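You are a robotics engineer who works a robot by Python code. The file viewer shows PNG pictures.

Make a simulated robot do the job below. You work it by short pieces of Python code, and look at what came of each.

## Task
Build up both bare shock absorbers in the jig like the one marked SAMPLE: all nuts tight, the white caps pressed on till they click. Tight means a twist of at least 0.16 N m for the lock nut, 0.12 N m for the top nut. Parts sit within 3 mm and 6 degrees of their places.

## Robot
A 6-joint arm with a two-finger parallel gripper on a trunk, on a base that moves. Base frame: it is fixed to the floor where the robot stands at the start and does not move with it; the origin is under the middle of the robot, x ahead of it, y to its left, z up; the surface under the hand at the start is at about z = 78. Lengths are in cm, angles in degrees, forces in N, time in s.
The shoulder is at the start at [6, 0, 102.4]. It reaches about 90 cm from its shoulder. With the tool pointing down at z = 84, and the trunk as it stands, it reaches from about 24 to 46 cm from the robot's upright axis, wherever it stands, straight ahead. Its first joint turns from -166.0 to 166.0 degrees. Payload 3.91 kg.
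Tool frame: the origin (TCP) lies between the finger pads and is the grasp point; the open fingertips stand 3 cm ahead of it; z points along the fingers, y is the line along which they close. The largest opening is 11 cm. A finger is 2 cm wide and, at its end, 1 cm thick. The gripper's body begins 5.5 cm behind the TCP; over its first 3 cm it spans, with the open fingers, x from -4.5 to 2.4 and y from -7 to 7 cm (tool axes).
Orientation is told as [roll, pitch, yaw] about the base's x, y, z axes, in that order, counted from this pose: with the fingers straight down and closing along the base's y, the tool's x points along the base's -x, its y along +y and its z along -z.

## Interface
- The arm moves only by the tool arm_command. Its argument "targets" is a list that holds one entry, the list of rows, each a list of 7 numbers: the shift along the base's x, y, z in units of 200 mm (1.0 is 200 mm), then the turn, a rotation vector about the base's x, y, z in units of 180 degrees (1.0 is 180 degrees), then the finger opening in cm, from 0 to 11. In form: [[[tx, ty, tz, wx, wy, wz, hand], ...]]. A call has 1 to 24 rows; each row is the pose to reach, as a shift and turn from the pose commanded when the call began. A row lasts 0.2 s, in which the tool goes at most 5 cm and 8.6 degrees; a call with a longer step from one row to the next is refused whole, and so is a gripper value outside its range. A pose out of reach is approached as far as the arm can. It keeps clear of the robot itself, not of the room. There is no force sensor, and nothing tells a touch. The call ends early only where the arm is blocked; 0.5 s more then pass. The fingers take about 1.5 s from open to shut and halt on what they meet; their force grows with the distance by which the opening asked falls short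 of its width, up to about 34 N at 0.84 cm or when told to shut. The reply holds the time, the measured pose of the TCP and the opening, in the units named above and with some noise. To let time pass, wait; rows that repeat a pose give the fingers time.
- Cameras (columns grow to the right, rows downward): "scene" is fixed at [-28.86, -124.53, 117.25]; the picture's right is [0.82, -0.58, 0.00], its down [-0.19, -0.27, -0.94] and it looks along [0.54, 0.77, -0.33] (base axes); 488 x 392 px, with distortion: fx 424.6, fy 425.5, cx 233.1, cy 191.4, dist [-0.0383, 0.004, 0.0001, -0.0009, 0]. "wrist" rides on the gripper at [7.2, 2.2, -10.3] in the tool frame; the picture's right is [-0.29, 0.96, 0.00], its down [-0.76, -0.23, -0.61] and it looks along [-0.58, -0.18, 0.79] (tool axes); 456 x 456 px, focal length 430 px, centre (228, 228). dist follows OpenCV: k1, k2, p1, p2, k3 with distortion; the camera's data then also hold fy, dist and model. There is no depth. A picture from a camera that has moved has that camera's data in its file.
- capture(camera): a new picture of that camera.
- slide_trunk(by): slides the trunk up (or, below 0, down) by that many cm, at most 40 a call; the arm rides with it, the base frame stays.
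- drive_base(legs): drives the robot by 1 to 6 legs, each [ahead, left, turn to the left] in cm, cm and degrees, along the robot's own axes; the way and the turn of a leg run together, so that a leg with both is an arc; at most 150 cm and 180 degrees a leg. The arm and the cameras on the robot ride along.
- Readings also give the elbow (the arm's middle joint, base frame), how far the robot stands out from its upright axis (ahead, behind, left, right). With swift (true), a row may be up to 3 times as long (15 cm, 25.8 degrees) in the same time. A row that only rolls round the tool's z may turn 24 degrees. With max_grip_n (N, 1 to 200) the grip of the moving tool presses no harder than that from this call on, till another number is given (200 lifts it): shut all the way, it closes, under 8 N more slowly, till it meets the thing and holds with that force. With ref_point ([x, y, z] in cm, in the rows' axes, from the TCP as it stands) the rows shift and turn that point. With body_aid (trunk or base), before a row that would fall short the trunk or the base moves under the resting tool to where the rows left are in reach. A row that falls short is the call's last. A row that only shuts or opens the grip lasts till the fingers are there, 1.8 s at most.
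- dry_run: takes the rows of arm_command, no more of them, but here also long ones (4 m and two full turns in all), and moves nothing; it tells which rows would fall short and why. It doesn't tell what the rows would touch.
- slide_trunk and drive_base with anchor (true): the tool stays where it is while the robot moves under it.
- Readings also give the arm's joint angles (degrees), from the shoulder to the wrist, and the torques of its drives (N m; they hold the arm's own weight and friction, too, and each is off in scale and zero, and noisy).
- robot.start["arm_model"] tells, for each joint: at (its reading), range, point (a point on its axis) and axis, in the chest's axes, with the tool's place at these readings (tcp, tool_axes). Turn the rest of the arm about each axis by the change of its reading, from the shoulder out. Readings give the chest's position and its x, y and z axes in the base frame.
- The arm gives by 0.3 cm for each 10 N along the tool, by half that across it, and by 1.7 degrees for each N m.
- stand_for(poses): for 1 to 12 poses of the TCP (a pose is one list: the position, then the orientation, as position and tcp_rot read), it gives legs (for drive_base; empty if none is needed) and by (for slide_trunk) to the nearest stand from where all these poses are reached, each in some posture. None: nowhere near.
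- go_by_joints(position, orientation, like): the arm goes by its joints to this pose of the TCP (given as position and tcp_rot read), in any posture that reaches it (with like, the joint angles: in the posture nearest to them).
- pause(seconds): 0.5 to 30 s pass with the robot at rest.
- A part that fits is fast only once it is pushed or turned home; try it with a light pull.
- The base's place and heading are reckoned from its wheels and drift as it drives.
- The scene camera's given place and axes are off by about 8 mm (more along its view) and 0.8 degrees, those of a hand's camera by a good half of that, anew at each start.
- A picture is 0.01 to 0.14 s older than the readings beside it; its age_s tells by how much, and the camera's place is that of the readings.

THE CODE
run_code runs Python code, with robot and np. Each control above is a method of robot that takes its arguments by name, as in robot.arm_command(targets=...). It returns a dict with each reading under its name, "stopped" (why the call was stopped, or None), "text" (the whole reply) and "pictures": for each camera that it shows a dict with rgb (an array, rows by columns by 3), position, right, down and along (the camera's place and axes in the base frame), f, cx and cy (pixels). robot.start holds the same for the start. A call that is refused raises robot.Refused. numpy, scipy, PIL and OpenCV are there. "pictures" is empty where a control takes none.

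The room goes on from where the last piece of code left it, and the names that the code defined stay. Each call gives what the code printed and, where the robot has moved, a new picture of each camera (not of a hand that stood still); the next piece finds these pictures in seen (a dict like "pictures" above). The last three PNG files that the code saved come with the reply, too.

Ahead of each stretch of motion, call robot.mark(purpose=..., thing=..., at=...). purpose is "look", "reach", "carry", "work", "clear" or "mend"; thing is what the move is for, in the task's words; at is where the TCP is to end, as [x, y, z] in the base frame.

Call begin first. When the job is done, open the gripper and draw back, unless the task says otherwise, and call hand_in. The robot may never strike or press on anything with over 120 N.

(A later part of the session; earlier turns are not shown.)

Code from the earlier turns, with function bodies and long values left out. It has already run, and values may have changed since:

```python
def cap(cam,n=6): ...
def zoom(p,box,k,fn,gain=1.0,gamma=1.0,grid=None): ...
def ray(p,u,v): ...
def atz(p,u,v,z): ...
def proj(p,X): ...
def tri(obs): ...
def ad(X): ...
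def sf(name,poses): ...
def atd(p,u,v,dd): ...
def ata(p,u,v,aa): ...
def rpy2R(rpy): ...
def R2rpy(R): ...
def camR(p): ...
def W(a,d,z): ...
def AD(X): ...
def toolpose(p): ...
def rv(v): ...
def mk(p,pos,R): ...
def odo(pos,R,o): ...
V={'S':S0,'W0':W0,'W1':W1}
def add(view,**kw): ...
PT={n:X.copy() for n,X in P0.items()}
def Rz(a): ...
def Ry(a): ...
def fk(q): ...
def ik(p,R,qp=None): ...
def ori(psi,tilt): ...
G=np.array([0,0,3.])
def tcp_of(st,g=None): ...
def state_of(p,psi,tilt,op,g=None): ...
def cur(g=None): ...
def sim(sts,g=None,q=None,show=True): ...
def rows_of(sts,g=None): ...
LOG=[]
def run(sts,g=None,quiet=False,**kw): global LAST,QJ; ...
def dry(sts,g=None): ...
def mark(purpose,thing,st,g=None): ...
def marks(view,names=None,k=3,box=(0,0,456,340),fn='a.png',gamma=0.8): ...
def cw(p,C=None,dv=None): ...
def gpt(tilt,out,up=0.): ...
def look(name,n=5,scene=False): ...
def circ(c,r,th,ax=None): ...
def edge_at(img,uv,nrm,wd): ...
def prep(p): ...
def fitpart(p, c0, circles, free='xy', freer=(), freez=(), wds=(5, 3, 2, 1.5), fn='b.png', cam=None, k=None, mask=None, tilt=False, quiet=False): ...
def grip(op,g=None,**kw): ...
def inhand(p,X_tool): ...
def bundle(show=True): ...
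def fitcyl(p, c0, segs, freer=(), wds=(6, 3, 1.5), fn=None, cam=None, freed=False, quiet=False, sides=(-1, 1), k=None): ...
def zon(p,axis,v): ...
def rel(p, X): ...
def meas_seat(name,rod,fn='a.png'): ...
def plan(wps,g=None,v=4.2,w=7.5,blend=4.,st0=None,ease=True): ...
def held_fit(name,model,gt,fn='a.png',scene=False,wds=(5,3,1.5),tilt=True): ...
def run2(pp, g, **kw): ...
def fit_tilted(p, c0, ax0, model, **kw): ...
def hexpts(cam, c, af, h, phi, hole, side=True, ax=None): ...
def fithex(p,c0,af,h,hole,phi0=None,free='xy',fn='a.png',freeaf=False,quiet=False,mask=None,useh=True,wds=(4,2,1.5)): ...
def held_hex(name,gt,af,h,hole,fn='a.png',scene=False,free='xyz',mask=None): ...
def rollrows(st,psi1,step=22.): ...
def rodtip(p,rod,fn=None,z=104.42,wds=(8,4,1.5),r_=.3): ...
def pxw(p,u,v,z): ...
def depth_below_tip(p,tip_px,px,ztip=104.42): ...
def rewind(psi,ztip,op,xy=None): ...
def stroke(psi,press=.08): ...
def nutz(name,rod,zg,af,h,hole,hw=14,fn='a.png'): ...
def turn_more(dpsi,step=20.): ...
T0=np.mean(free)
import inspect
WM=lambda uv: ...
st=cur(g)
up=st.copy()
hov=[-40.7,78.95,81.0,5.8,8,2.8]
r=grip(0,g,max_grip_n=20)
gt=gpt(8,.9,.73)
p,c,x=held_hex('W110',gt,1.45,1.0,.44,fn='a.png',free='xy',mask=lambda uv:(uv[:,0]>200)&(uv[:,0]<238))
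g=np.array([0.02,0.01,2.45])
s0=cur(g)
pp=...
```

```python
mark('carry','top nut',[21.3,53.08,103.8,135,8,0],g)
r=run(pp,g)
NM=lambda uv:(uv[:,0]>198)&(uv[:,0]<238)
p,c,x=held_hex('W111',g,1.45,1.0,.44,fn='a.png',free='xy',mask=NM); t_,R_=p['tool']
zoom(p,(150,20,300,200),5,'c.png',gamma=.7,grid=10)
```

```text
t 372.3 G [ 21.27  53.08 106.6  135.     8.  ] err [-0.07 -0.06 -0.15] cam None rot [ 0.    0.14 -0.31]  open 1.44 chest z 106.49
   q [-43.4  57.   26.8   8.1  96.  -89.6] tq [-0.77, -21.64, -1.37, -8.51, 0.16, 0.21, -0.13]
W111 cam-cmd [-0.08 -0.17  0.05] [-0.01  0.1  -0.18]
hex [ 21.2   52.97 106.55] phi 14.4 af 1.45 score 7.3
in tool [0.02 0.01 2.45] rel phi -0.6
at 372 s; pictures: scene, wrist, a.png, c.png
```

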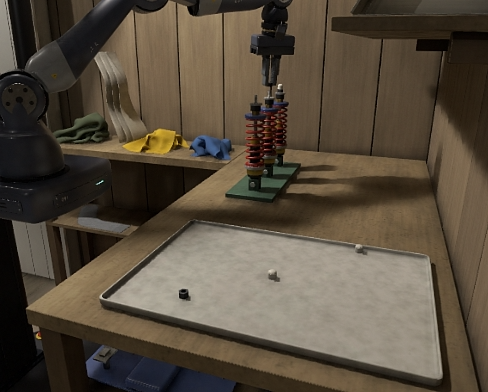

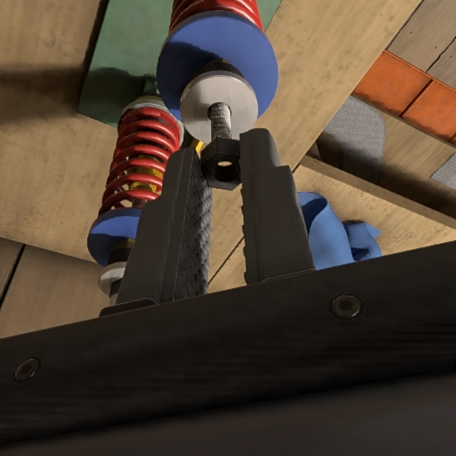

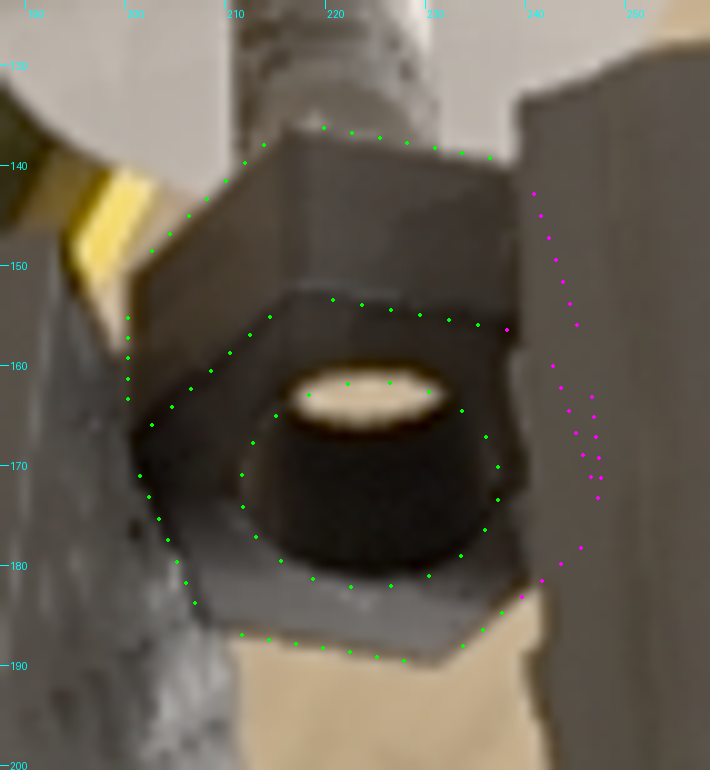

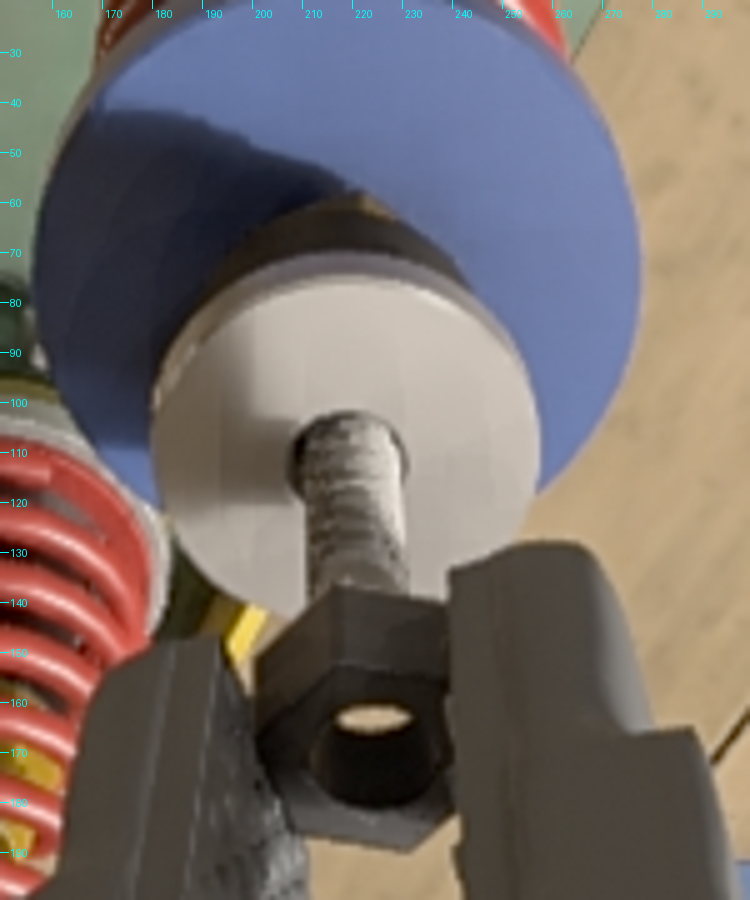

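```python
cam=cw(p)
cc,n=fitcyl(p,W(21.3,53.1,0),[(.4,102.6,103.9)],fn='a.png')
cwsh,_,_,_=fitpart(p,[cc[0],cc[1],102.33],[(1.6,0,-130,130)],free='xy',freer=(0,),fn='b.png',wds=(6,3,1.5),mask=lambda uv:uv[:,1]<128)
e=atz(cam,220.7,132.2,104.42); v=e-cam['position']; v[2]=0; v/=np.linalg.norm(v); print('tip',AD(e+.3*v),'view dir',AD(v))
print('nut',AD(c))
zoom(p,(200,115,245,145),18,'c.png',gamma=1,grid=5)
```

```text
cyl [21.24 53.  ] normal [-0.49 -0.87] shift [0.12 0.  ] r [] res 0.41
fit [ 21.22  53.06 102.33] r [1.6] dz [0] tilt(a,d)  med res 0.26 n 41 px [218.49 107.87]
tip [ 21.3   52.97 104.42] view dir [ 0.87 -0.5   0.  ]
nut [ 21.2   52.97 106.55]
at 372 s; pictures: a.png, b.png, c.png
```

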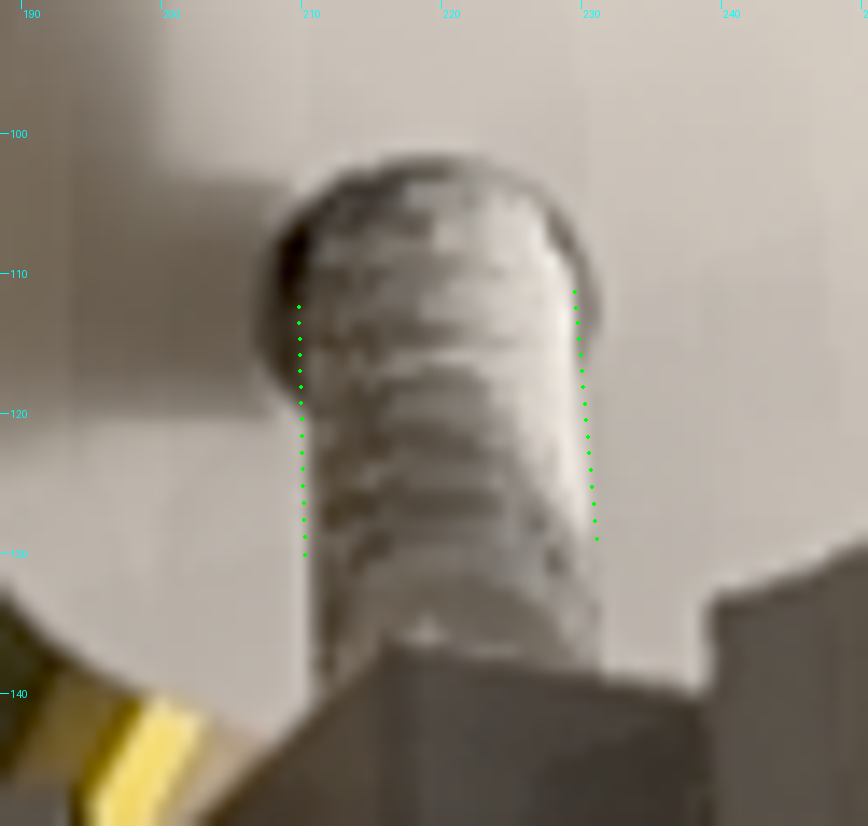

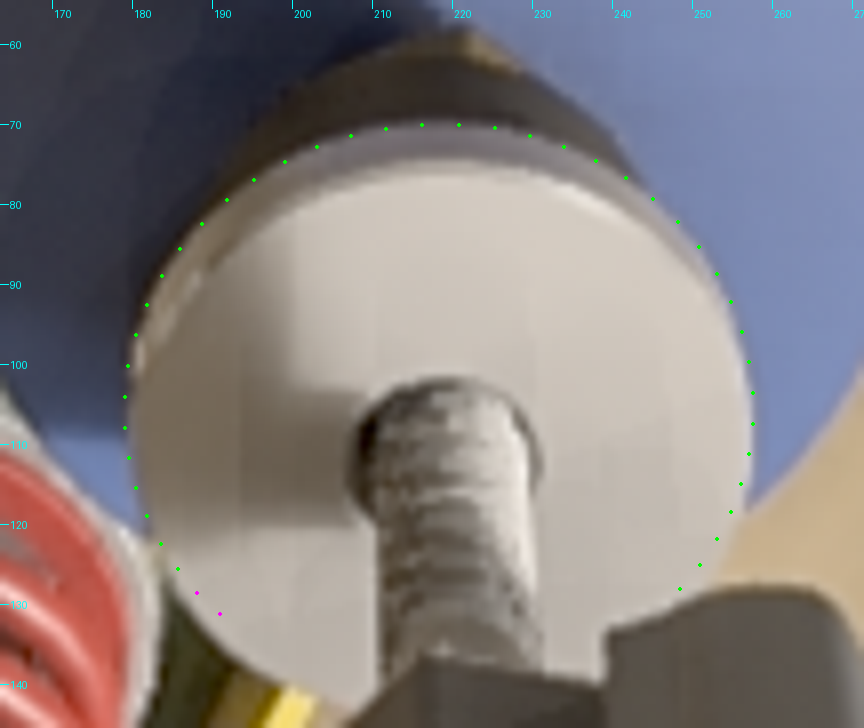

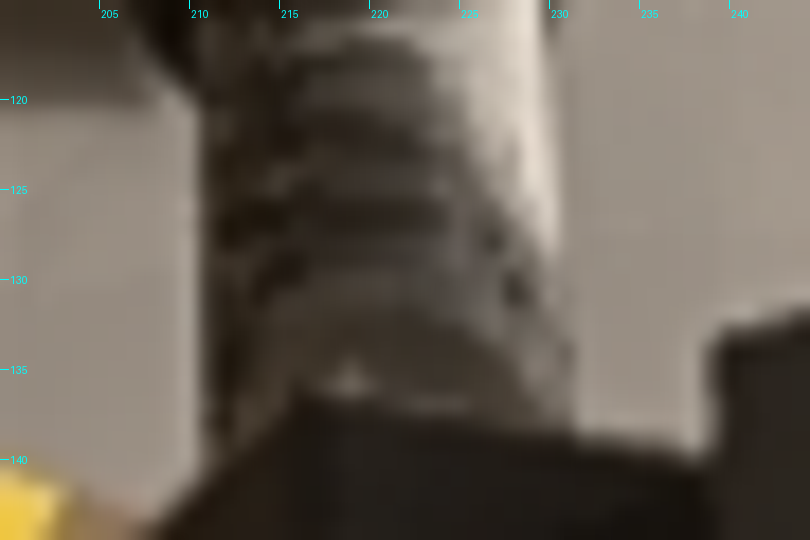

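```python
c0=atz(cam,219,111.5,102.33)
cwsh,_,_,_=fitpart(p,c0,[(1.6,0,-135,135),(1.6,-.37,-50,50)],free='xyz',fn='b.png',wds=(2,1.5,1.2),mask=lambda uv:(uv[:,1]<128)|(uv[:,0]<205))
cwsh,_,_,_=fitpart(p,c0,[(1.6,0,-135,135),(1.6,-.37,-50,50)],free='xy',fn='b.png',wds=(2,1.5,1.2),mask=lambda uv:(uv[:,1]<128)|(uv[:,0]<205))
for vv in (132.2,136.3):
    e=atz(cam,220.7,vv,104.42); print('tip',AD(e+.3*v))
zoom(V['W100'],(205,140,240,175),20,'c.png',gamma=1,grid=5)
```

```text
fit [ 21.33  53.   102.44] r [1.6 1.6] dz [ 0.   -0.37] tilt(a,d)  med res 0.19 n 58 px [218.61 111.86]
fit [ 21.37  52.97 102.33] r [1.6 1.6] dz [ 0.   -0.37] tilt(a,d)  med res 0.27 n 58 px [218.66 111.62]
tip [ 21.3   52.97 104.42]
tip [ 21.46  52.89 104.42]
at 372 s; pictures: b.png, c.png
```

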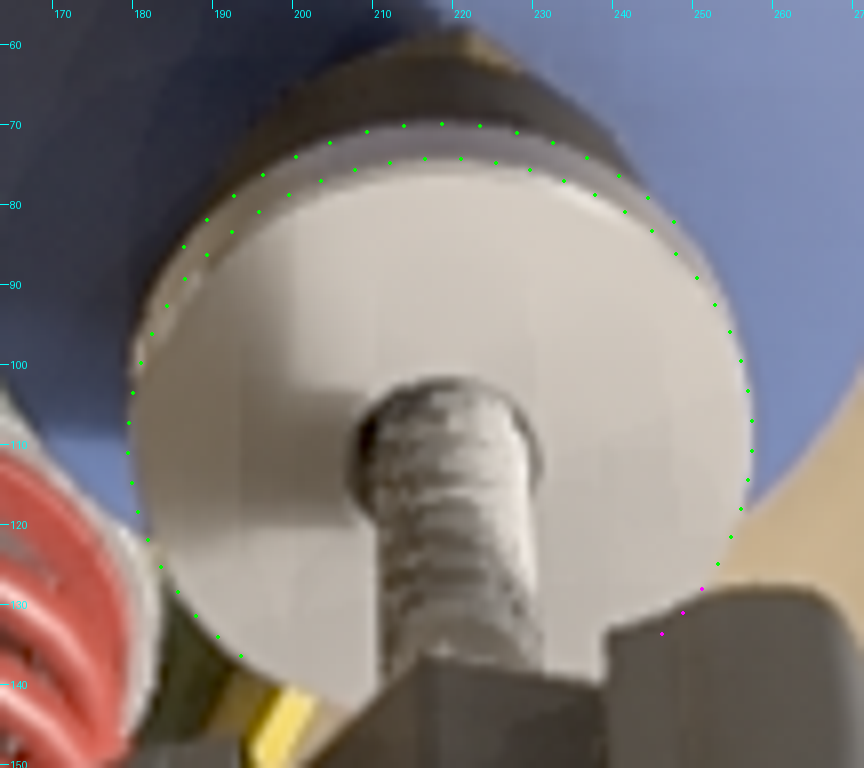

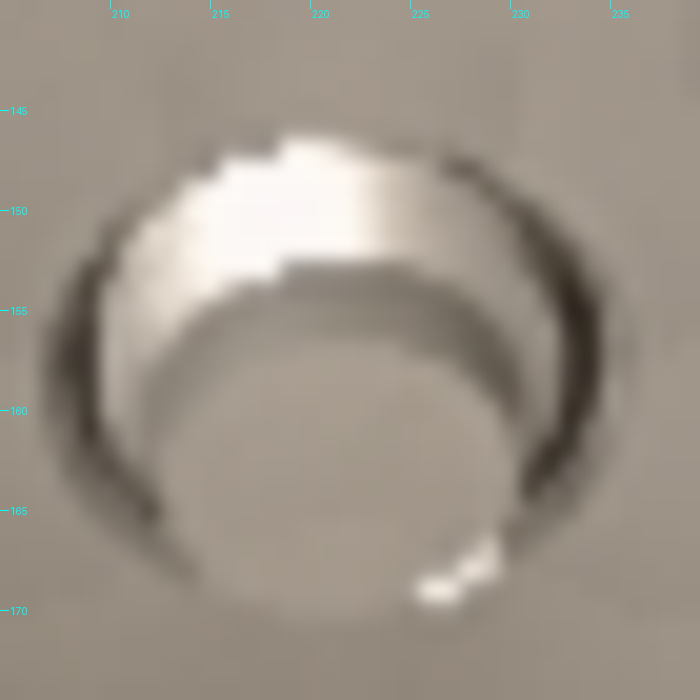

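```python
pp=[[21.37,53.07,z,135,8,0] for z in (106.2,105.8,105.5,105.3,105.1,104.95)]
r=run(pp,g)
p,c,x=held_hex('W112',g,1.45,1.0,.44,fn='a.png',free='xy',mask=NM); t_,R_=p['tool']; cam=cw(p)
cwsh,_,_,_=fitpart(p,[21.33*W(1,0,0)[0]+53.0*W(0,1,0)[0],21.33*W(1,0,0)[1]+53.0*W(0,1,0)[1],102.4],[(1.6,0,-100,70),(1.6,-.37,-50,50)],free='xy',fn='b.png',wds=(3,1.5,1.2),mask=lambda uv:(uv[:,1]<128)|(uv[:,0]<190))
```

```text
t 373.7 G [ 21.37  53.07 104.95 135.     8.  ] err [ 0.05  0.05 -0.19] cam None rot [ 0.    0.14 -0.31]  open 1.44 chest z 106.48
   q [-43.5  57.4  28.8   8.1  93.6 -89.9] tq [-0.56, -22.0, -1.22, -8.34, 0.29, 0.06, -0.18]
W112 cam-cmd [ 0.02 -0.06 -0.04] [-0.07  0.11 -0.24]
hex [ 21.39  53.07 104.84] phi 18.1 af 1.45 score 7.0
in tool [0.04 0.02 2.45] rel phi 3.1
fit [ 21.38  53.07 102.4 ] r [1.6 1.6] dz [ 0.   -0.37] tilt(a,d)  med res 0.21 n 42 px [222.71 131.76]
at 374 s; pictures: scene, wrist, a.png, b.png
```

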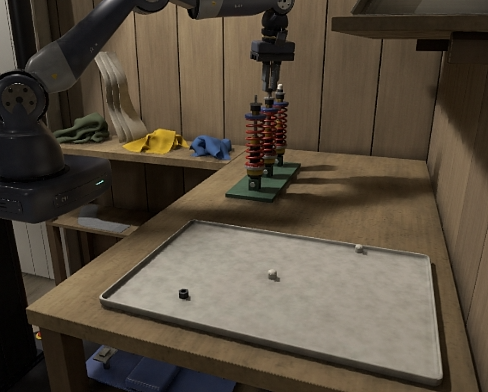

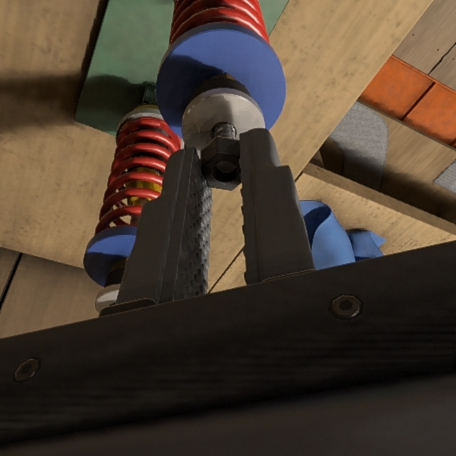

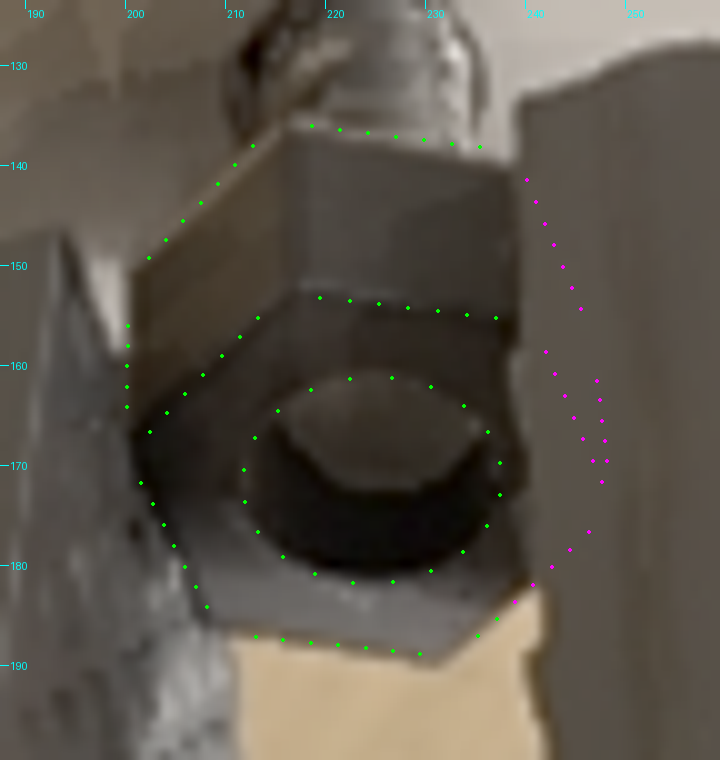

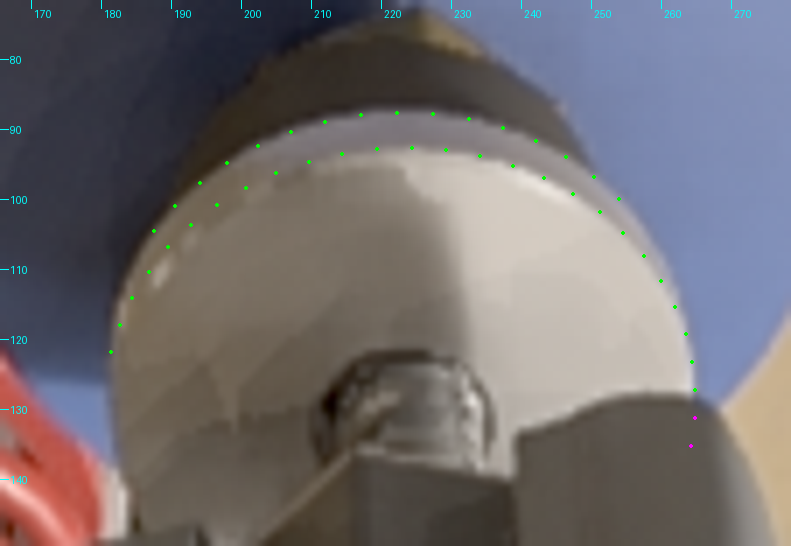

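```python
for z in (104.45,104.1,103.85,103.65):
    z0=cur(g)[2]
    r=run([[21.37,53.07,(z+z0)/2,135,8,0],[21.37,53.07,z,135,8,0]],g)
    if r['joint torques'][1]>-19.8: break
p=look('W113'); t_,R_=p['tool']; print(AD(t_+R_@g))
zoom(p,(170,90,280,210),7,'c.png',gamma=.6,grid=10)
```

```text
t 374.5 G [ 21.37  53.07 104.45 135.     8.  ] err [0.   0.07 0.06] cam None rot [ 0.14  0.14 -0.3 ]  open 1.44 chest z 106.49
   q [-43.4  57.5  29.4   8.1  93.  -90. ] tq [-0.1, -22.07, -1.58, -8.19, 0.04, -0.01, -0.18]
t 375.2 G [ 21.37  53.07 104.1  135.     8.  ] err [-0.03  0.01  0.11] cam None rot [ 0.07  0.07 -0.3 ]  open 1.44 chest z 106.48
   q [-43.4  57.5  29.9   8.1  92.5 -90.1] tq [-0.31, -21.96, -1.29, -8.65, 0.11, -0.03, -0.12]
t 375.7 G [ 21.37  53.07 103.85 135.     8.  ] err [-0.1  -0.03  0.2 ] cam None rot [ 0.21 -0.07 -0.27]  open 1.44 chest z 106.25
   q [-43.5  57.8  29.7   8.1  92.6 -90.1] tq [-0.45, -20.89, -1.42, -9.03, 0.27, -0.82, -0.19]
t 376.3 G [ 21.37  53.07 103.65 135.     8.  ] err [-0.11 -0.03  0.4 ] cam None rot [ 0.07  0.07 -0.3 ]  open 1.44 chest z 106.26
   q [-43.5  57.7  29.9   8.1  92.4 -90.1] tq [0.35, -17.24, -1.53, -6.1, -0.14, -0.55, -0.22]
W113 cam-cmd [-0.   -0.11  0.3 ] [ 0.08  0.04 -0.16]
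[ 21.32  53.   104.  ]
at 376 s; pictures: scene, wrist, c.png
```

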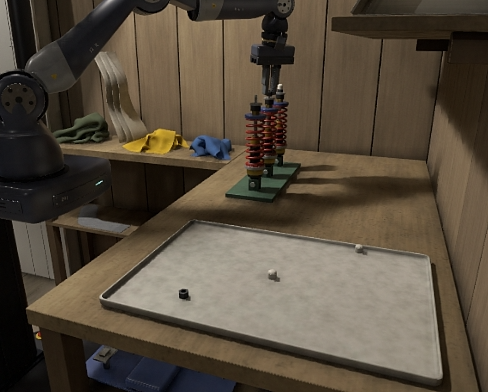

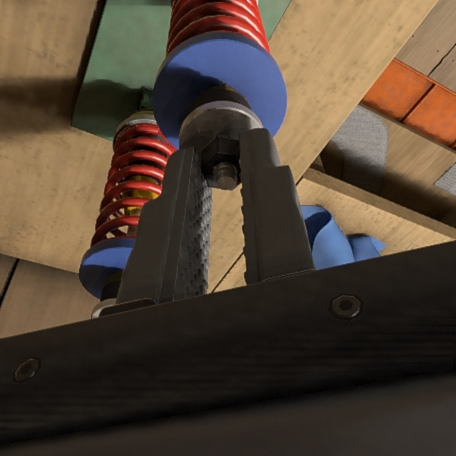

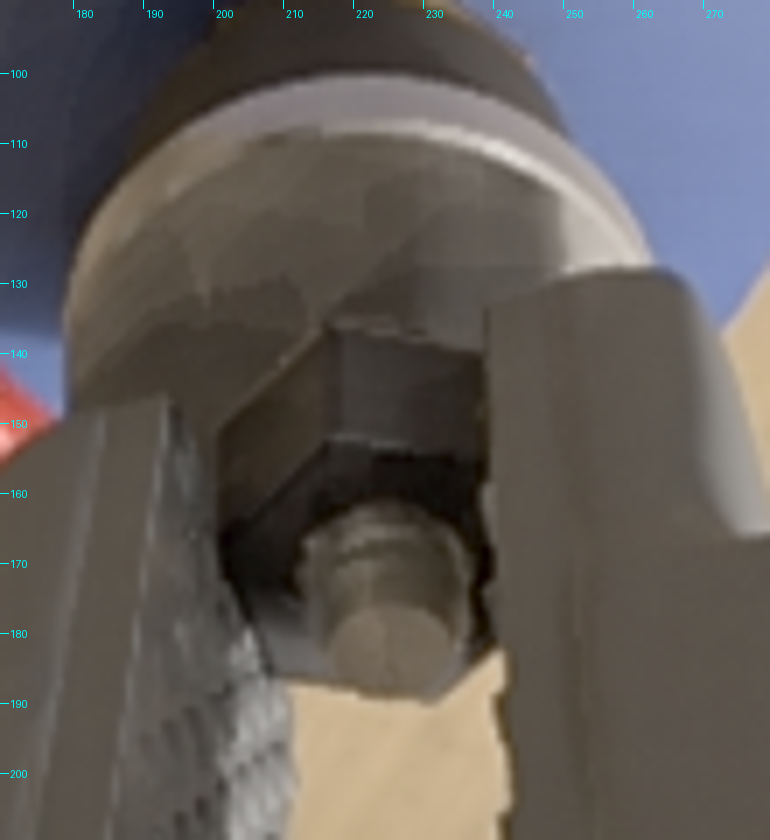

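```python
mark('work','top nut',[21.31,53.03,102.7,-105,0,0],G)
run([[21.36,53.06,103.88,135,8,0]],g,quiet=True)
grip(2.4,g,quiet=True)
g=G.copy(); s0=cur(g); print(s0)
pp=plan([[21.31,53.03,103.25,195,0,2.4]],g,w=8); sim(pp,g)
r=run(pp,g)
c,phi=nutz('W114',W(21.31,53.03,0),104.0,1.45,1.0,.44,hw=12)
zoom(V['W114'],(170,100,280,220),7,'c.png',gamma=.6,grid=10)
```

```text
[ 21.44  53.   103.34 135.     8.     2.4 ]
11 rows; q end [ -46.   58.   30.    0.   92. -148.] min [ -46.   58.   26.    0.   92. -148.] max [-44.  60.  30.   8.  96. -93.] min|J6| 92.0 reach 66.9 step 7.0
t 380.1 G [ 21.31  53.03 103.25 195.     0.  ] err [-0.03  0.04 -0.12] cam None rot [ 0.29 -0.08 -0.1 ]  open 2.45 chest z 106.43
   q [ -46.3   57.9   29.6    0.2   92.6 -147.7] tq [-0.94, -22.64, -1.41, -8.46, 0.08, 0.06, -0.1]
W114 cam-cmd [ 0.1  -0.04 -0.13] [ 0.28 -0.13 -0.09]
tip in tool [-0.1  -0.02  1.7 ] px [224.64 187.04] world off [-0.  -0.1]
hex [ 21.33  52.92 103.88] phi 14.1 af 1.45 score 7.4
at 380 s; pictures: scene, wrist, a.png, c.png
```

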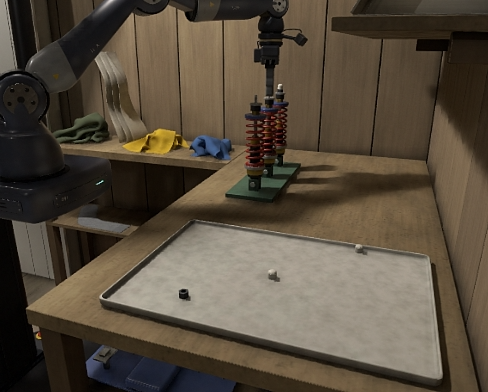

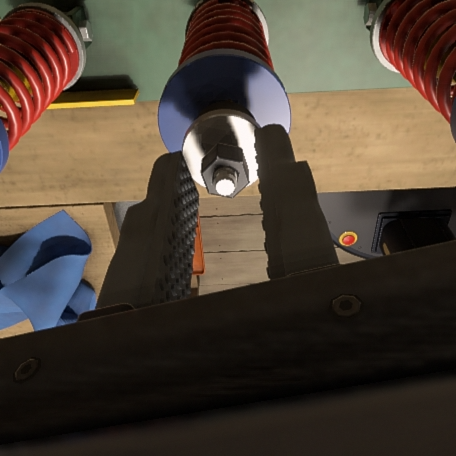

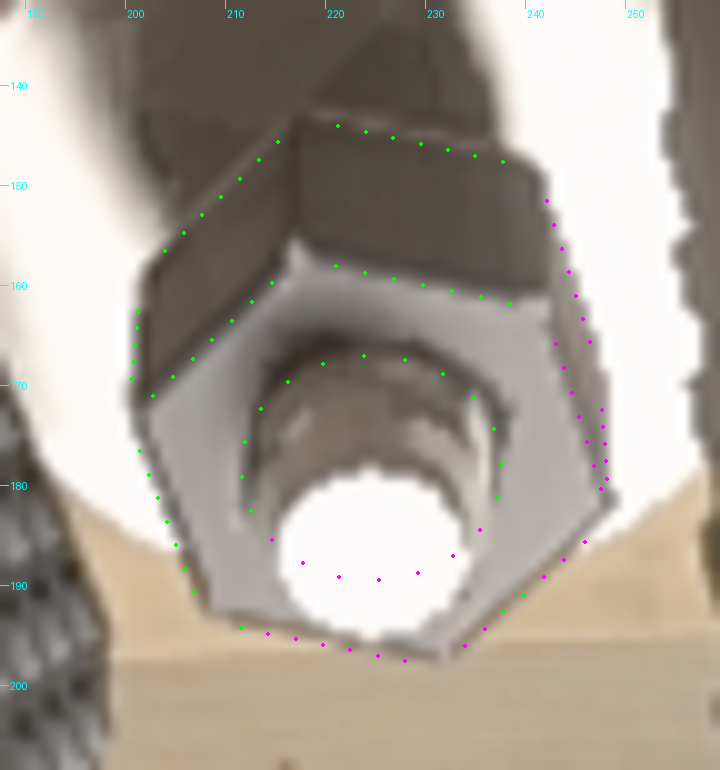

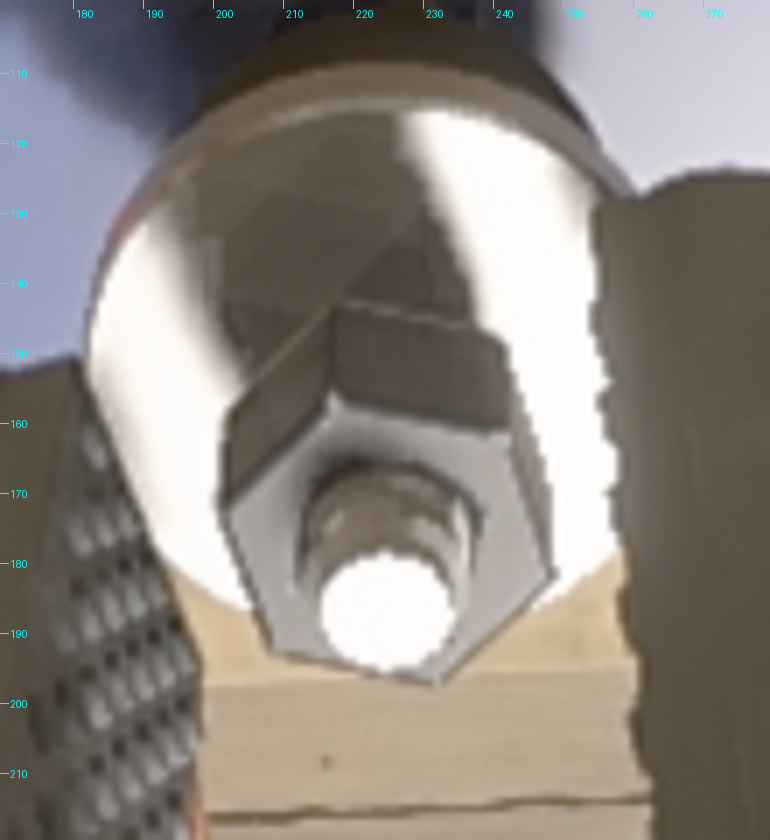

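```python
r=stroke(-105)
c,phi=nutz('W115',W(21.31,53.03,0),103.78,1.45,1.0,.44,hw=12)
```

```text
t 383.8 G [  21.31   53.03  103.17 -105.      0.  ] err [ 0.06 -0.02 -0.14] cam None rot [ 0.1   0.03 -0.1 ]  open 1.42 chest z 106.43
   q [-46.3  57.7  29.9   0.3  92.3 152.2] tq [1.07, -21.87, -1.4, -8.04, -0.65, 0.62, -0.06]
W115 cam-cmd [ 0.15 -0.16 -0.06] [0.29 0.02 0.03]
tip in tool [-0.2   0.11  1.65] px [229.41 189.5 ] world off [-0.22  0.05]
hex [ 21.19  52.99 103.7 ] phi 4.4 af 1.45 score 2.7
at 384 s; pictures: scene, wrist, a.png
```

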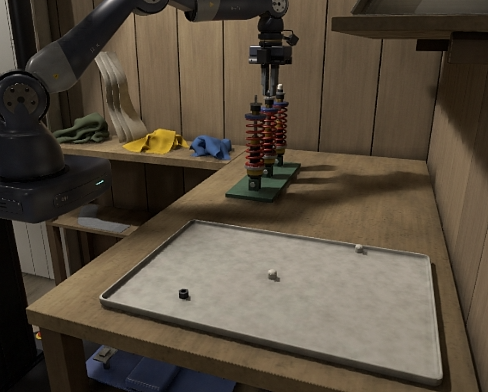

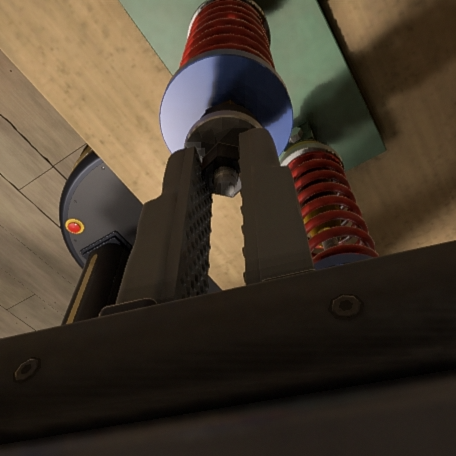

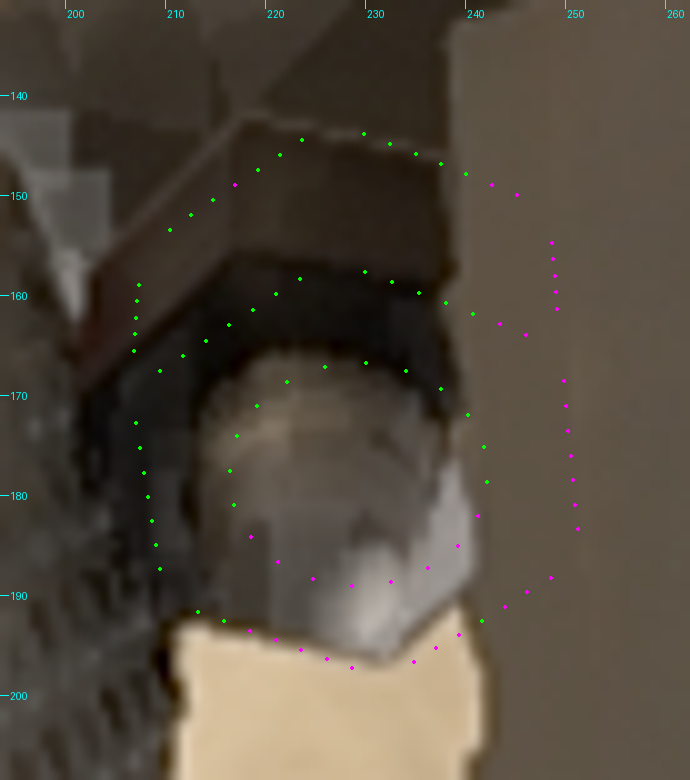

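```python
r=rewind(195,103.17,2.4)
c,phi=nutz('W116',W(21.31,53.0,0),103.78,1.45,1.0,.44,hw=12)
```

```text
W116 cam-cmd [0.   0.04 0.08] [ 0.01 -0.14  0.36]
tip in tool [-0.17 -0.03  1.84] px [225.05 186.54] world off [-0.01 -0.17]
hex [ 21.26  52.95 103.76] phi 14.7 af 1.45 score 7.0
at 388 s; pictures: scene, wrist, a.png
```

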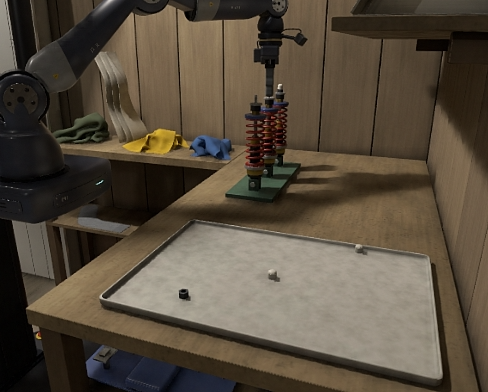

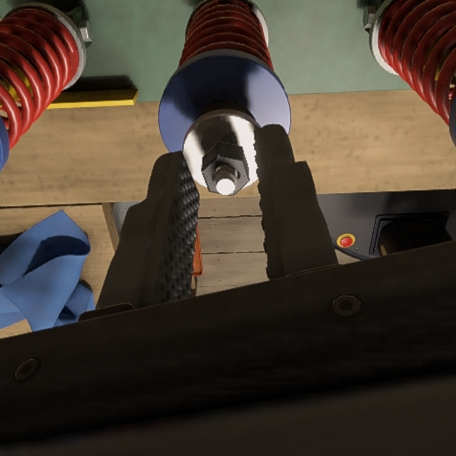

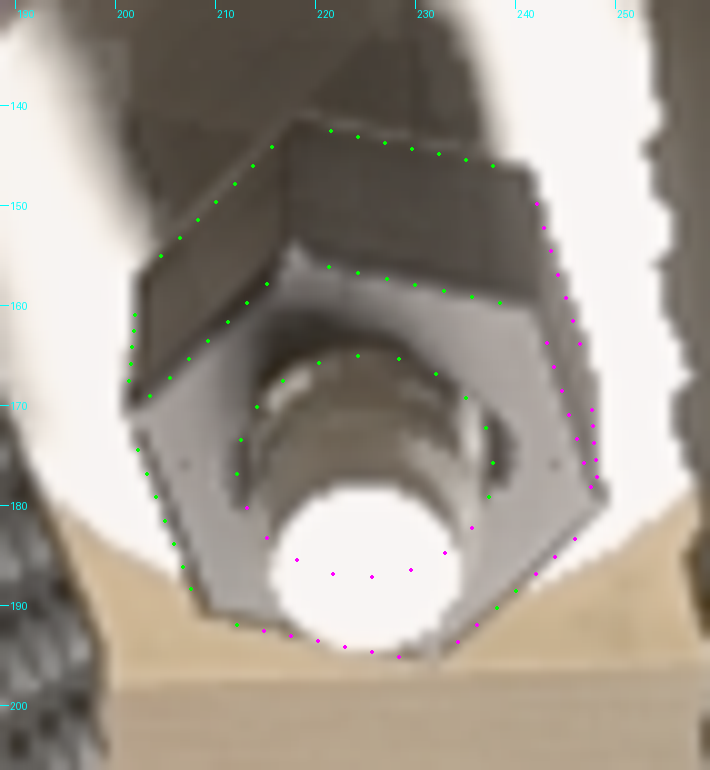

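```python
for k,(zt,zg) in enumerate([(103.07,103.66),(102.97,103.55)]):
    r=stroke(-105)
    assert r['joint torques'][6]-T0<.2 and r['opening']<1.5
    r=rewind(195,zt,2.4)
    c,phi=nutz('W%d'%(117+k),W(21.31,53.0,0),zg,1.45,1.0,.44,hw=12)
p=V['W118']
cwsh,_,_,_=fitpart(p,[c[0],c[1],102.38],[(1.6,0,-110,50),(1.6,-.37,-50,40)],free='z',fn='b.png',wds=(2,1.5,1.2))
```

```text
t 391.5 G [  21.31   53.03  103.09 -105.      0.  ] err [-0.    0.01 -0.03] cam None rot [ 0.22 -0.04 -0.2 ]  open 1.42 chest z 106.44
   q [-46.3  57.9  29.7   0.1  92.5 152.4] tq [0.25, -20.23, -1.57, -8.27, -0.36, -0.23, -0.23]
W117 cam-cmd [0.08 0.1  0.06] [ 0.13 -0.3   0.21]
tip in tool [-0.12 -0.03  1.66] px [224.48 188.26] world off [ 0.   -0.12]
hex [ 21.33  52.96 103.64] phi 16.0 af 1.45 score 5.8
t 399.2 G [  21.31   53.03  102.99 -105.      0.  ] err [ 0.04  0.11 -0.07] cam None rot [ 0.11  0.34 -0.4 ]  open 1.43 chest z 106.43
   q [-46.3  57.6  30.6   0.3  91.6 152.4] tq [1.22, -22.38, -1.36, -8.29, -0.4, 0.4, -0.1]
W118 cam-cmd [-0.    0.07 -0.02] [ 0.17 -0.25  0.39]
tip in tool [-0.15 -0.1   1.56] px [222.8  191.28] world off [ 0.06 -0.17]
hex [ 21.34  52.96 103.54] phi 16.4 af 1.45 score 5.6
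fit [ 21.34  52.96 102.29] r [1.6 1.6] dz [ 0.   -0.37] tilt(a,d)  med res 0.8 n 41 px [222.9  159.52]
at 403 s; pictures: scene, wrist, a.png, b.png
```

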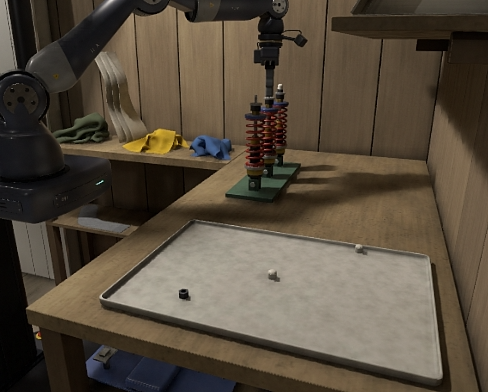

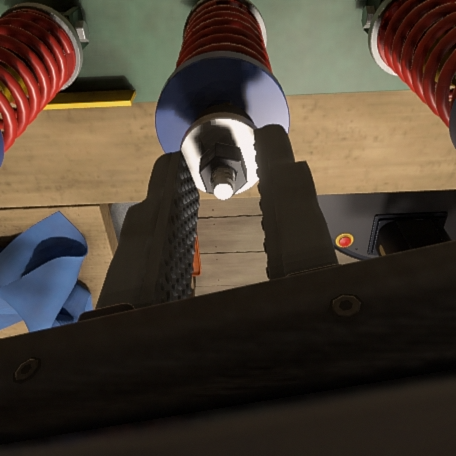

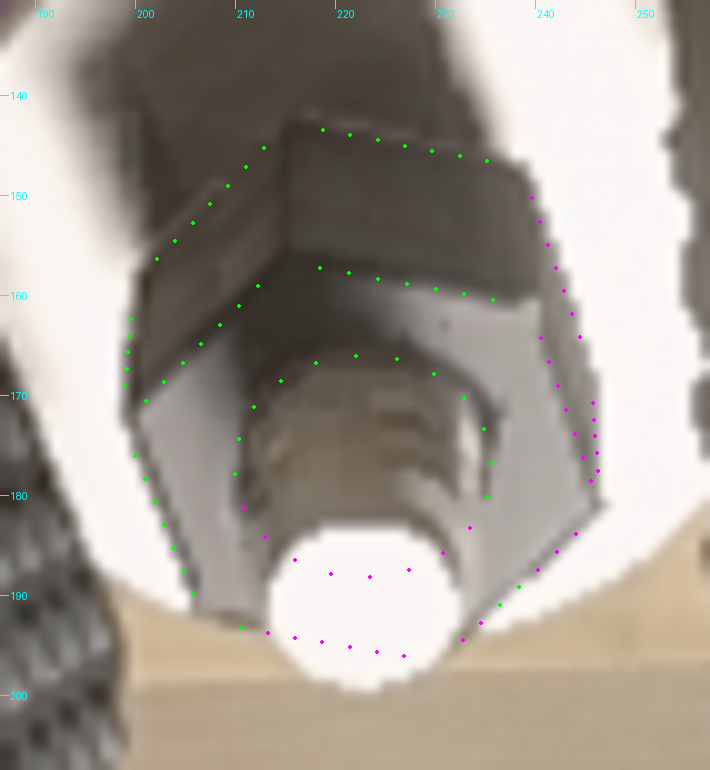

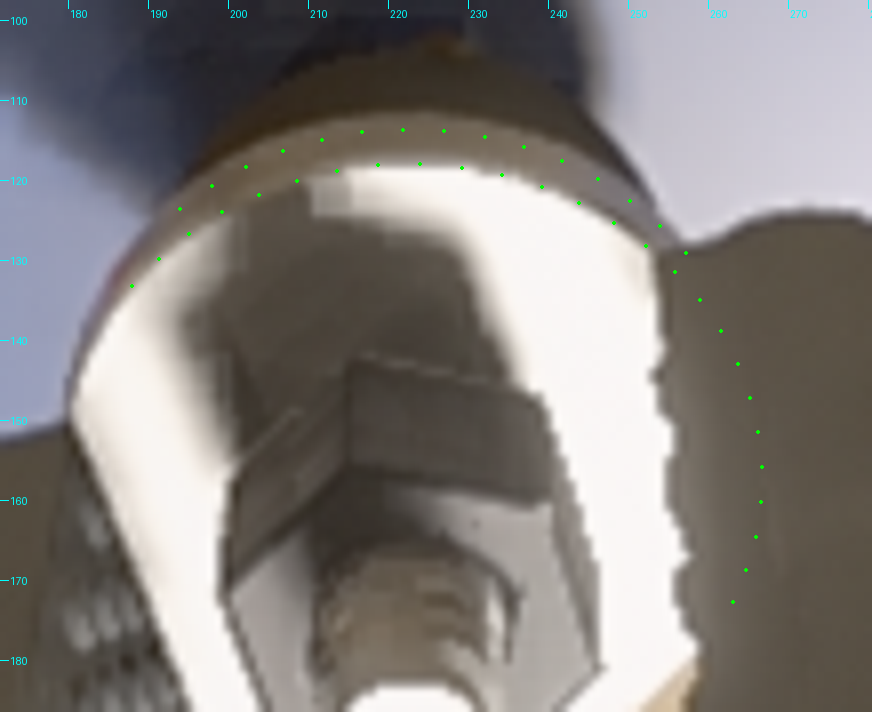

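```python
r=stroke(-105)
assert r['joint torques'][6]-T0<.2 and r['opening']<1.5
r=rewind(195,102.87,2.4)
c,phi=nutz('W119',W(21.31,53.0,0),103.44,1.45,1.0,.44,hw=12)
print([(round(l['st'][0],1),round(l['st'][3]),round(l['tq'][6]-T0,2),l['op']) for l in LOG if l['st'][4]==0 and l['st'][2]>99 and l['st'][2]<101 and l['st'][5]==0])
```

```text
t 406.9 G [  21.31   53.03  102.89 -105.      0.  ] err [ 0.1  0.  -0.1] cam None rot [ 0.07  0.12 -0.4 ]  open 1.4 chest z 106.43
   q [-46.3  57.8  30.4   0.3  91.8 152.4] tq [1.51, -21.85, -0.96, -7.95, -0.37, 0.49, -0.09]
W119 cam-cmd [ 0.3   0.04 -0.12] [ 0.02 -0.11  0.14]
tip in tool [-0.15  0.06  1.38] px [227.67 193.12] world off [-0.1  -0.13]
hex [ 21.42  52.93 103.44] phi 16.2 af 1.45 score 5.7
[(np.float64(8.8), 10, np.float64(-0.04), 5.37), (np.float64(21.4), 15, np.float64(-0.04), 5.37), (np.float64(8.8), 190, np.float64(0.02), 1.81), (np.float64(8.8), -110, np.float64(0.04), 1.81), (np.float64(8.8), 190, np.float64(-0.06), 1.83), (np.float64(8.8), -110, np.float64(-0.02), 1.82), (np.float64(8.8), 190, np.float64(-0.02), 1.83), (np.float64(8.8), 10, np.float64(0.08), 1.82), (np.float64(8.8), -50, np.float64(0.06), 1.82), (np.float64(8.8), -110, np.float64(0.09), 1.82), (np.float64(8.8), 190, np.float64(0.05), 1.81), (np.float64(8.8), 130, np.float64(0.04), 1.81), (np.float64(8.8), 70, np.float64(0.06), 1.81), (np.float64(8.8), 10, np.float64(0.03), 1.81), (np.float64(8.8), -50, np.float64(-0.06), 1.81), (np.float64(8.8), -110, np.float64(0.06), 1.81), (np.float64(8.8), 190, np.float64(-0.02), 1.82), (np.float64(8.8), 130, np.float64(0.03), 1.82), (np.float64(8.8), 70, np.float64(0.09), 1.82), (np.float64(8.8), 10, np.float64(0.12), 1.82), (np.float64(8.8), -50, np.float64(0.18), 1.82), (np.float64(8.8), -75, np.float64(0.51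), 1.84), (np.float64(21.3), 195, np.float64(0.06), 1.83), (np.float64(21.3), -105, np.float64(0.07), 1.83), (np.float64(21.3), 195, np.float64(0.06), 1.84), (np.float64(21.3), -105, np.float64(0.06), 1.83), (np.float64(21.3), 195, np.float64(-0.03), 1.82), (np.float64(21.3), -105, np.float64(0.08), 1.82), (np.float64(21.3), 195, np.float64(-0.01), 1.81), (np.float64(21.3), -105, np.float64(0.06), 1.8), (np.float64(21.3), 195, np.float64(0.04), 1.8), (np.float64(21.3), 25, np.float64(0.03), 1.8), (np.float64(21.3), -20, np.float64(0.05), 1.8), (np.float64(21.3), -45, np.float64(0.08), 1.8), (np.float64(21.3), -60, np.float64(0.31), 1.81), (np.float64(21.3), -75, np.float64(0.51), 1.83)]
at 411 s; pictures: scene, wrist, a.png
```

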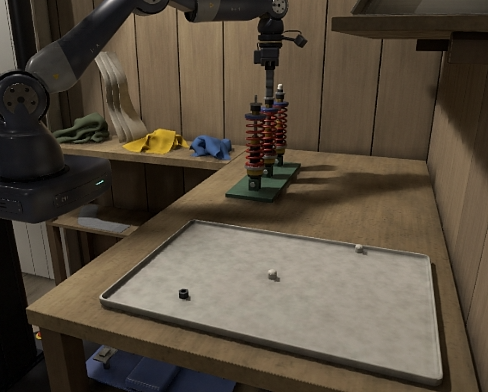

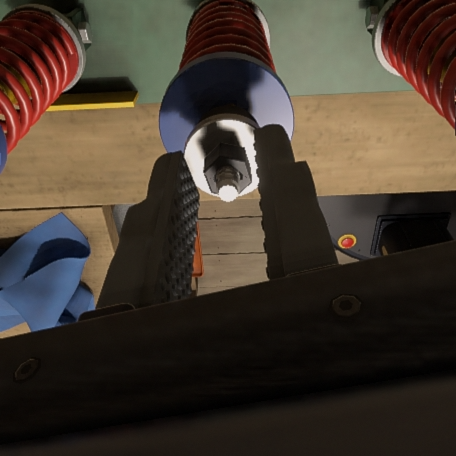

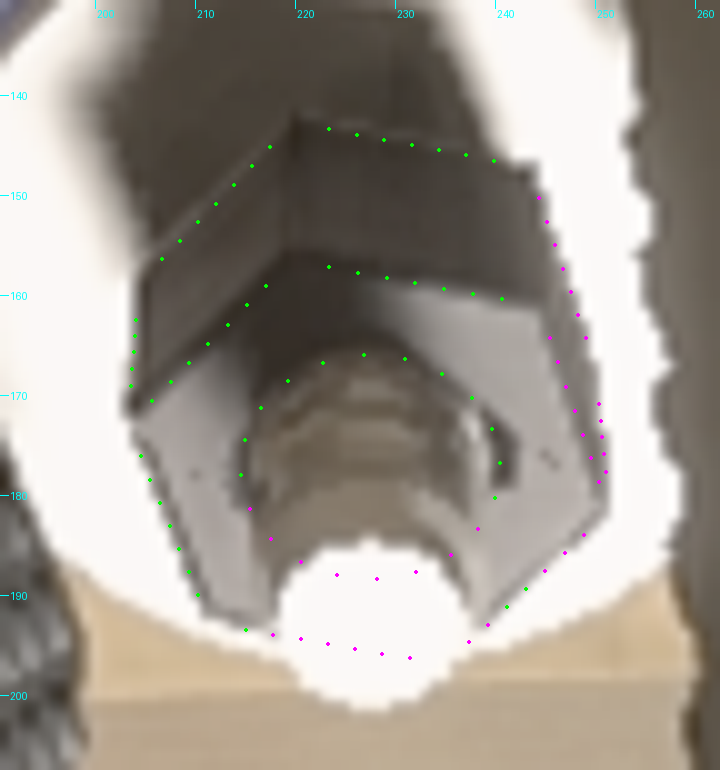

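```python
r=stroke(25)
for dp in (45,25,15,12,12,12):
    if r['joint torques'][6]-T0>.3: break
    r=turn_more(dp)
p=look('W120'); zoom(p,(180,110,270,210),8,'c.png',gamma=.5,grid=10)
```

```text
t 413.8 G [ 21.31  53.03 102.79  25.     0.  ] err [-0.02 -0.11 -0.07] cam None rot [ 0.19 -0.31  0.2 ]  open 1.4 chest z 106.44
   q [-46.4  57.8  30.5   0.   91.9  22.1] tq [-0.48, -21.94, -1.35, -9.02, -0.16, -0.48, -0.12]
psi -20.0 J7 67.4 lag -0.1 T7 -0.15 T2 -22.26 open 1.4 ez -0.06
psi -45.0 J7 92.3 lag -0.1 T7 -0.09 T2 -21.7 open 1.4 ez -0.07
psi -60.0 J7 107.0 lag 0.2 T7 0.05 T2 -22.71 open 1.4 ez -0.07
psi -72.0 J7 118.7 lag 0.5 T7 0.22 T2 -22.04 open 1.41 ez -0.07
W120 cam-cmd [ 0.12 -0.15 -0.11] [0.18 0.19 0.54]
at 417 s; pictures: scene, wrist, c.png
```

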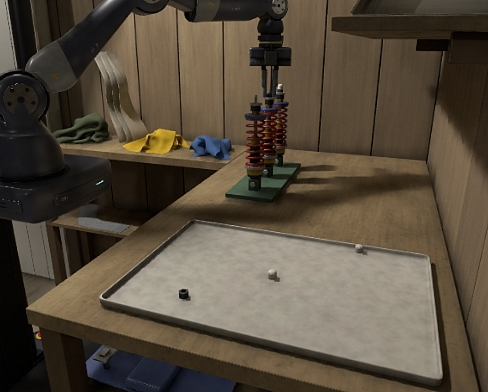

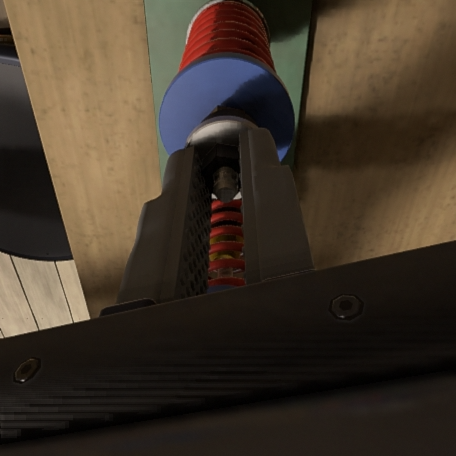

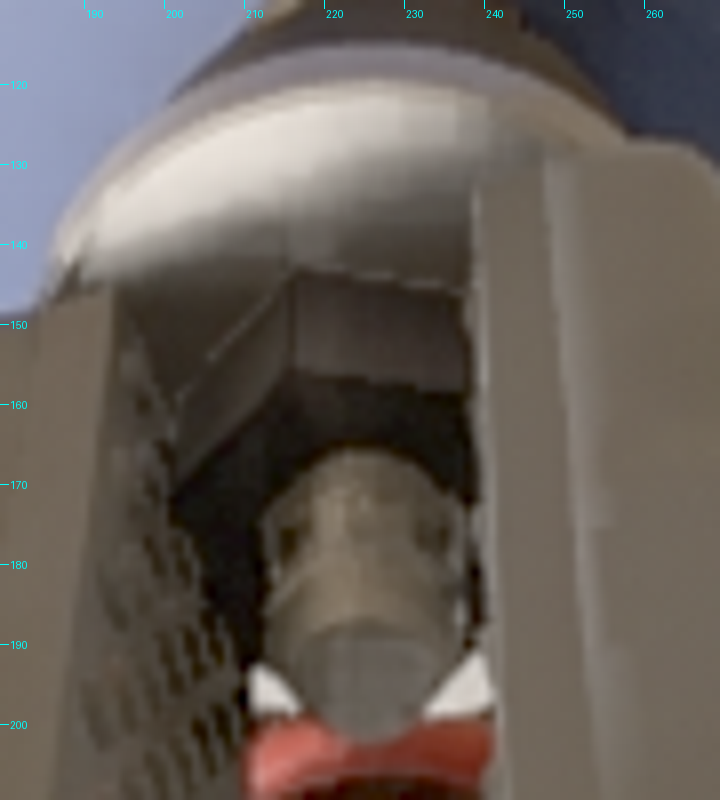

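```python
st=cur(g); up=st.copy(); up[2]=106.6; up[5]=2.8; up[3]+=15
mark('clear','top nut',up,g)
grip(2.8,g,quiet=True)
pp=plan([up],g,v=3.); run(pp,g,quiet=True)
hov=[-42.95,58.25,81.0,61.6,0,2.8]
mark('reach','top nut',[-42.99,58.24,78.6,61.6,0,2.8],g)
pp=plan([[-3,53,106.8,-5,0,2.8],[-41.5,58,87,58,0,2.8],hov],g,v=4.5,w=8,blend=[6,4]); print(len(pp)); sim(pp,g)
r=run(pp,g)
p=look('W121')
c,phi=fithex(p,PT['tn1'],1.45,1.0,.44,phi0=1.6,free='xy',fn='a.png',wds=(6,3,2,1.5)); print(rel(p,c))
```

```text
21
21 rows; q end [ 22.  56.  77.   0.  48. -82.] min [-45.  29.  29.   0.  48. -82.] max [ 22.  56.  86.   0.  96. 100.] min|J6| 48.0 reach 66.3 step 12.0
t 424.2 G [-42.95  58.25  81.    61.6    0.  ] err [ 0.16  0.1  -0.06] cam None rot [0.22 0.01 0.1 ]  open 2.82 chest z 106.39
   q [ 21.3  55.8  76.5   0.   48.  -82.1] tq [-0.87, -19.34, -1.38, -5.57, 0.06, 0.13, -0.09]
W121 cam-cmd [ 0.12 -0.05 -0.1 ] [0.25 0.08 0.3 ]
hex [-42.9   58.25  79.28] phi 1.7 af 1.45 score 11.0
[-43.04  58.24  79.36]
at 424 s; pictures: scene, wrist, a.png
```

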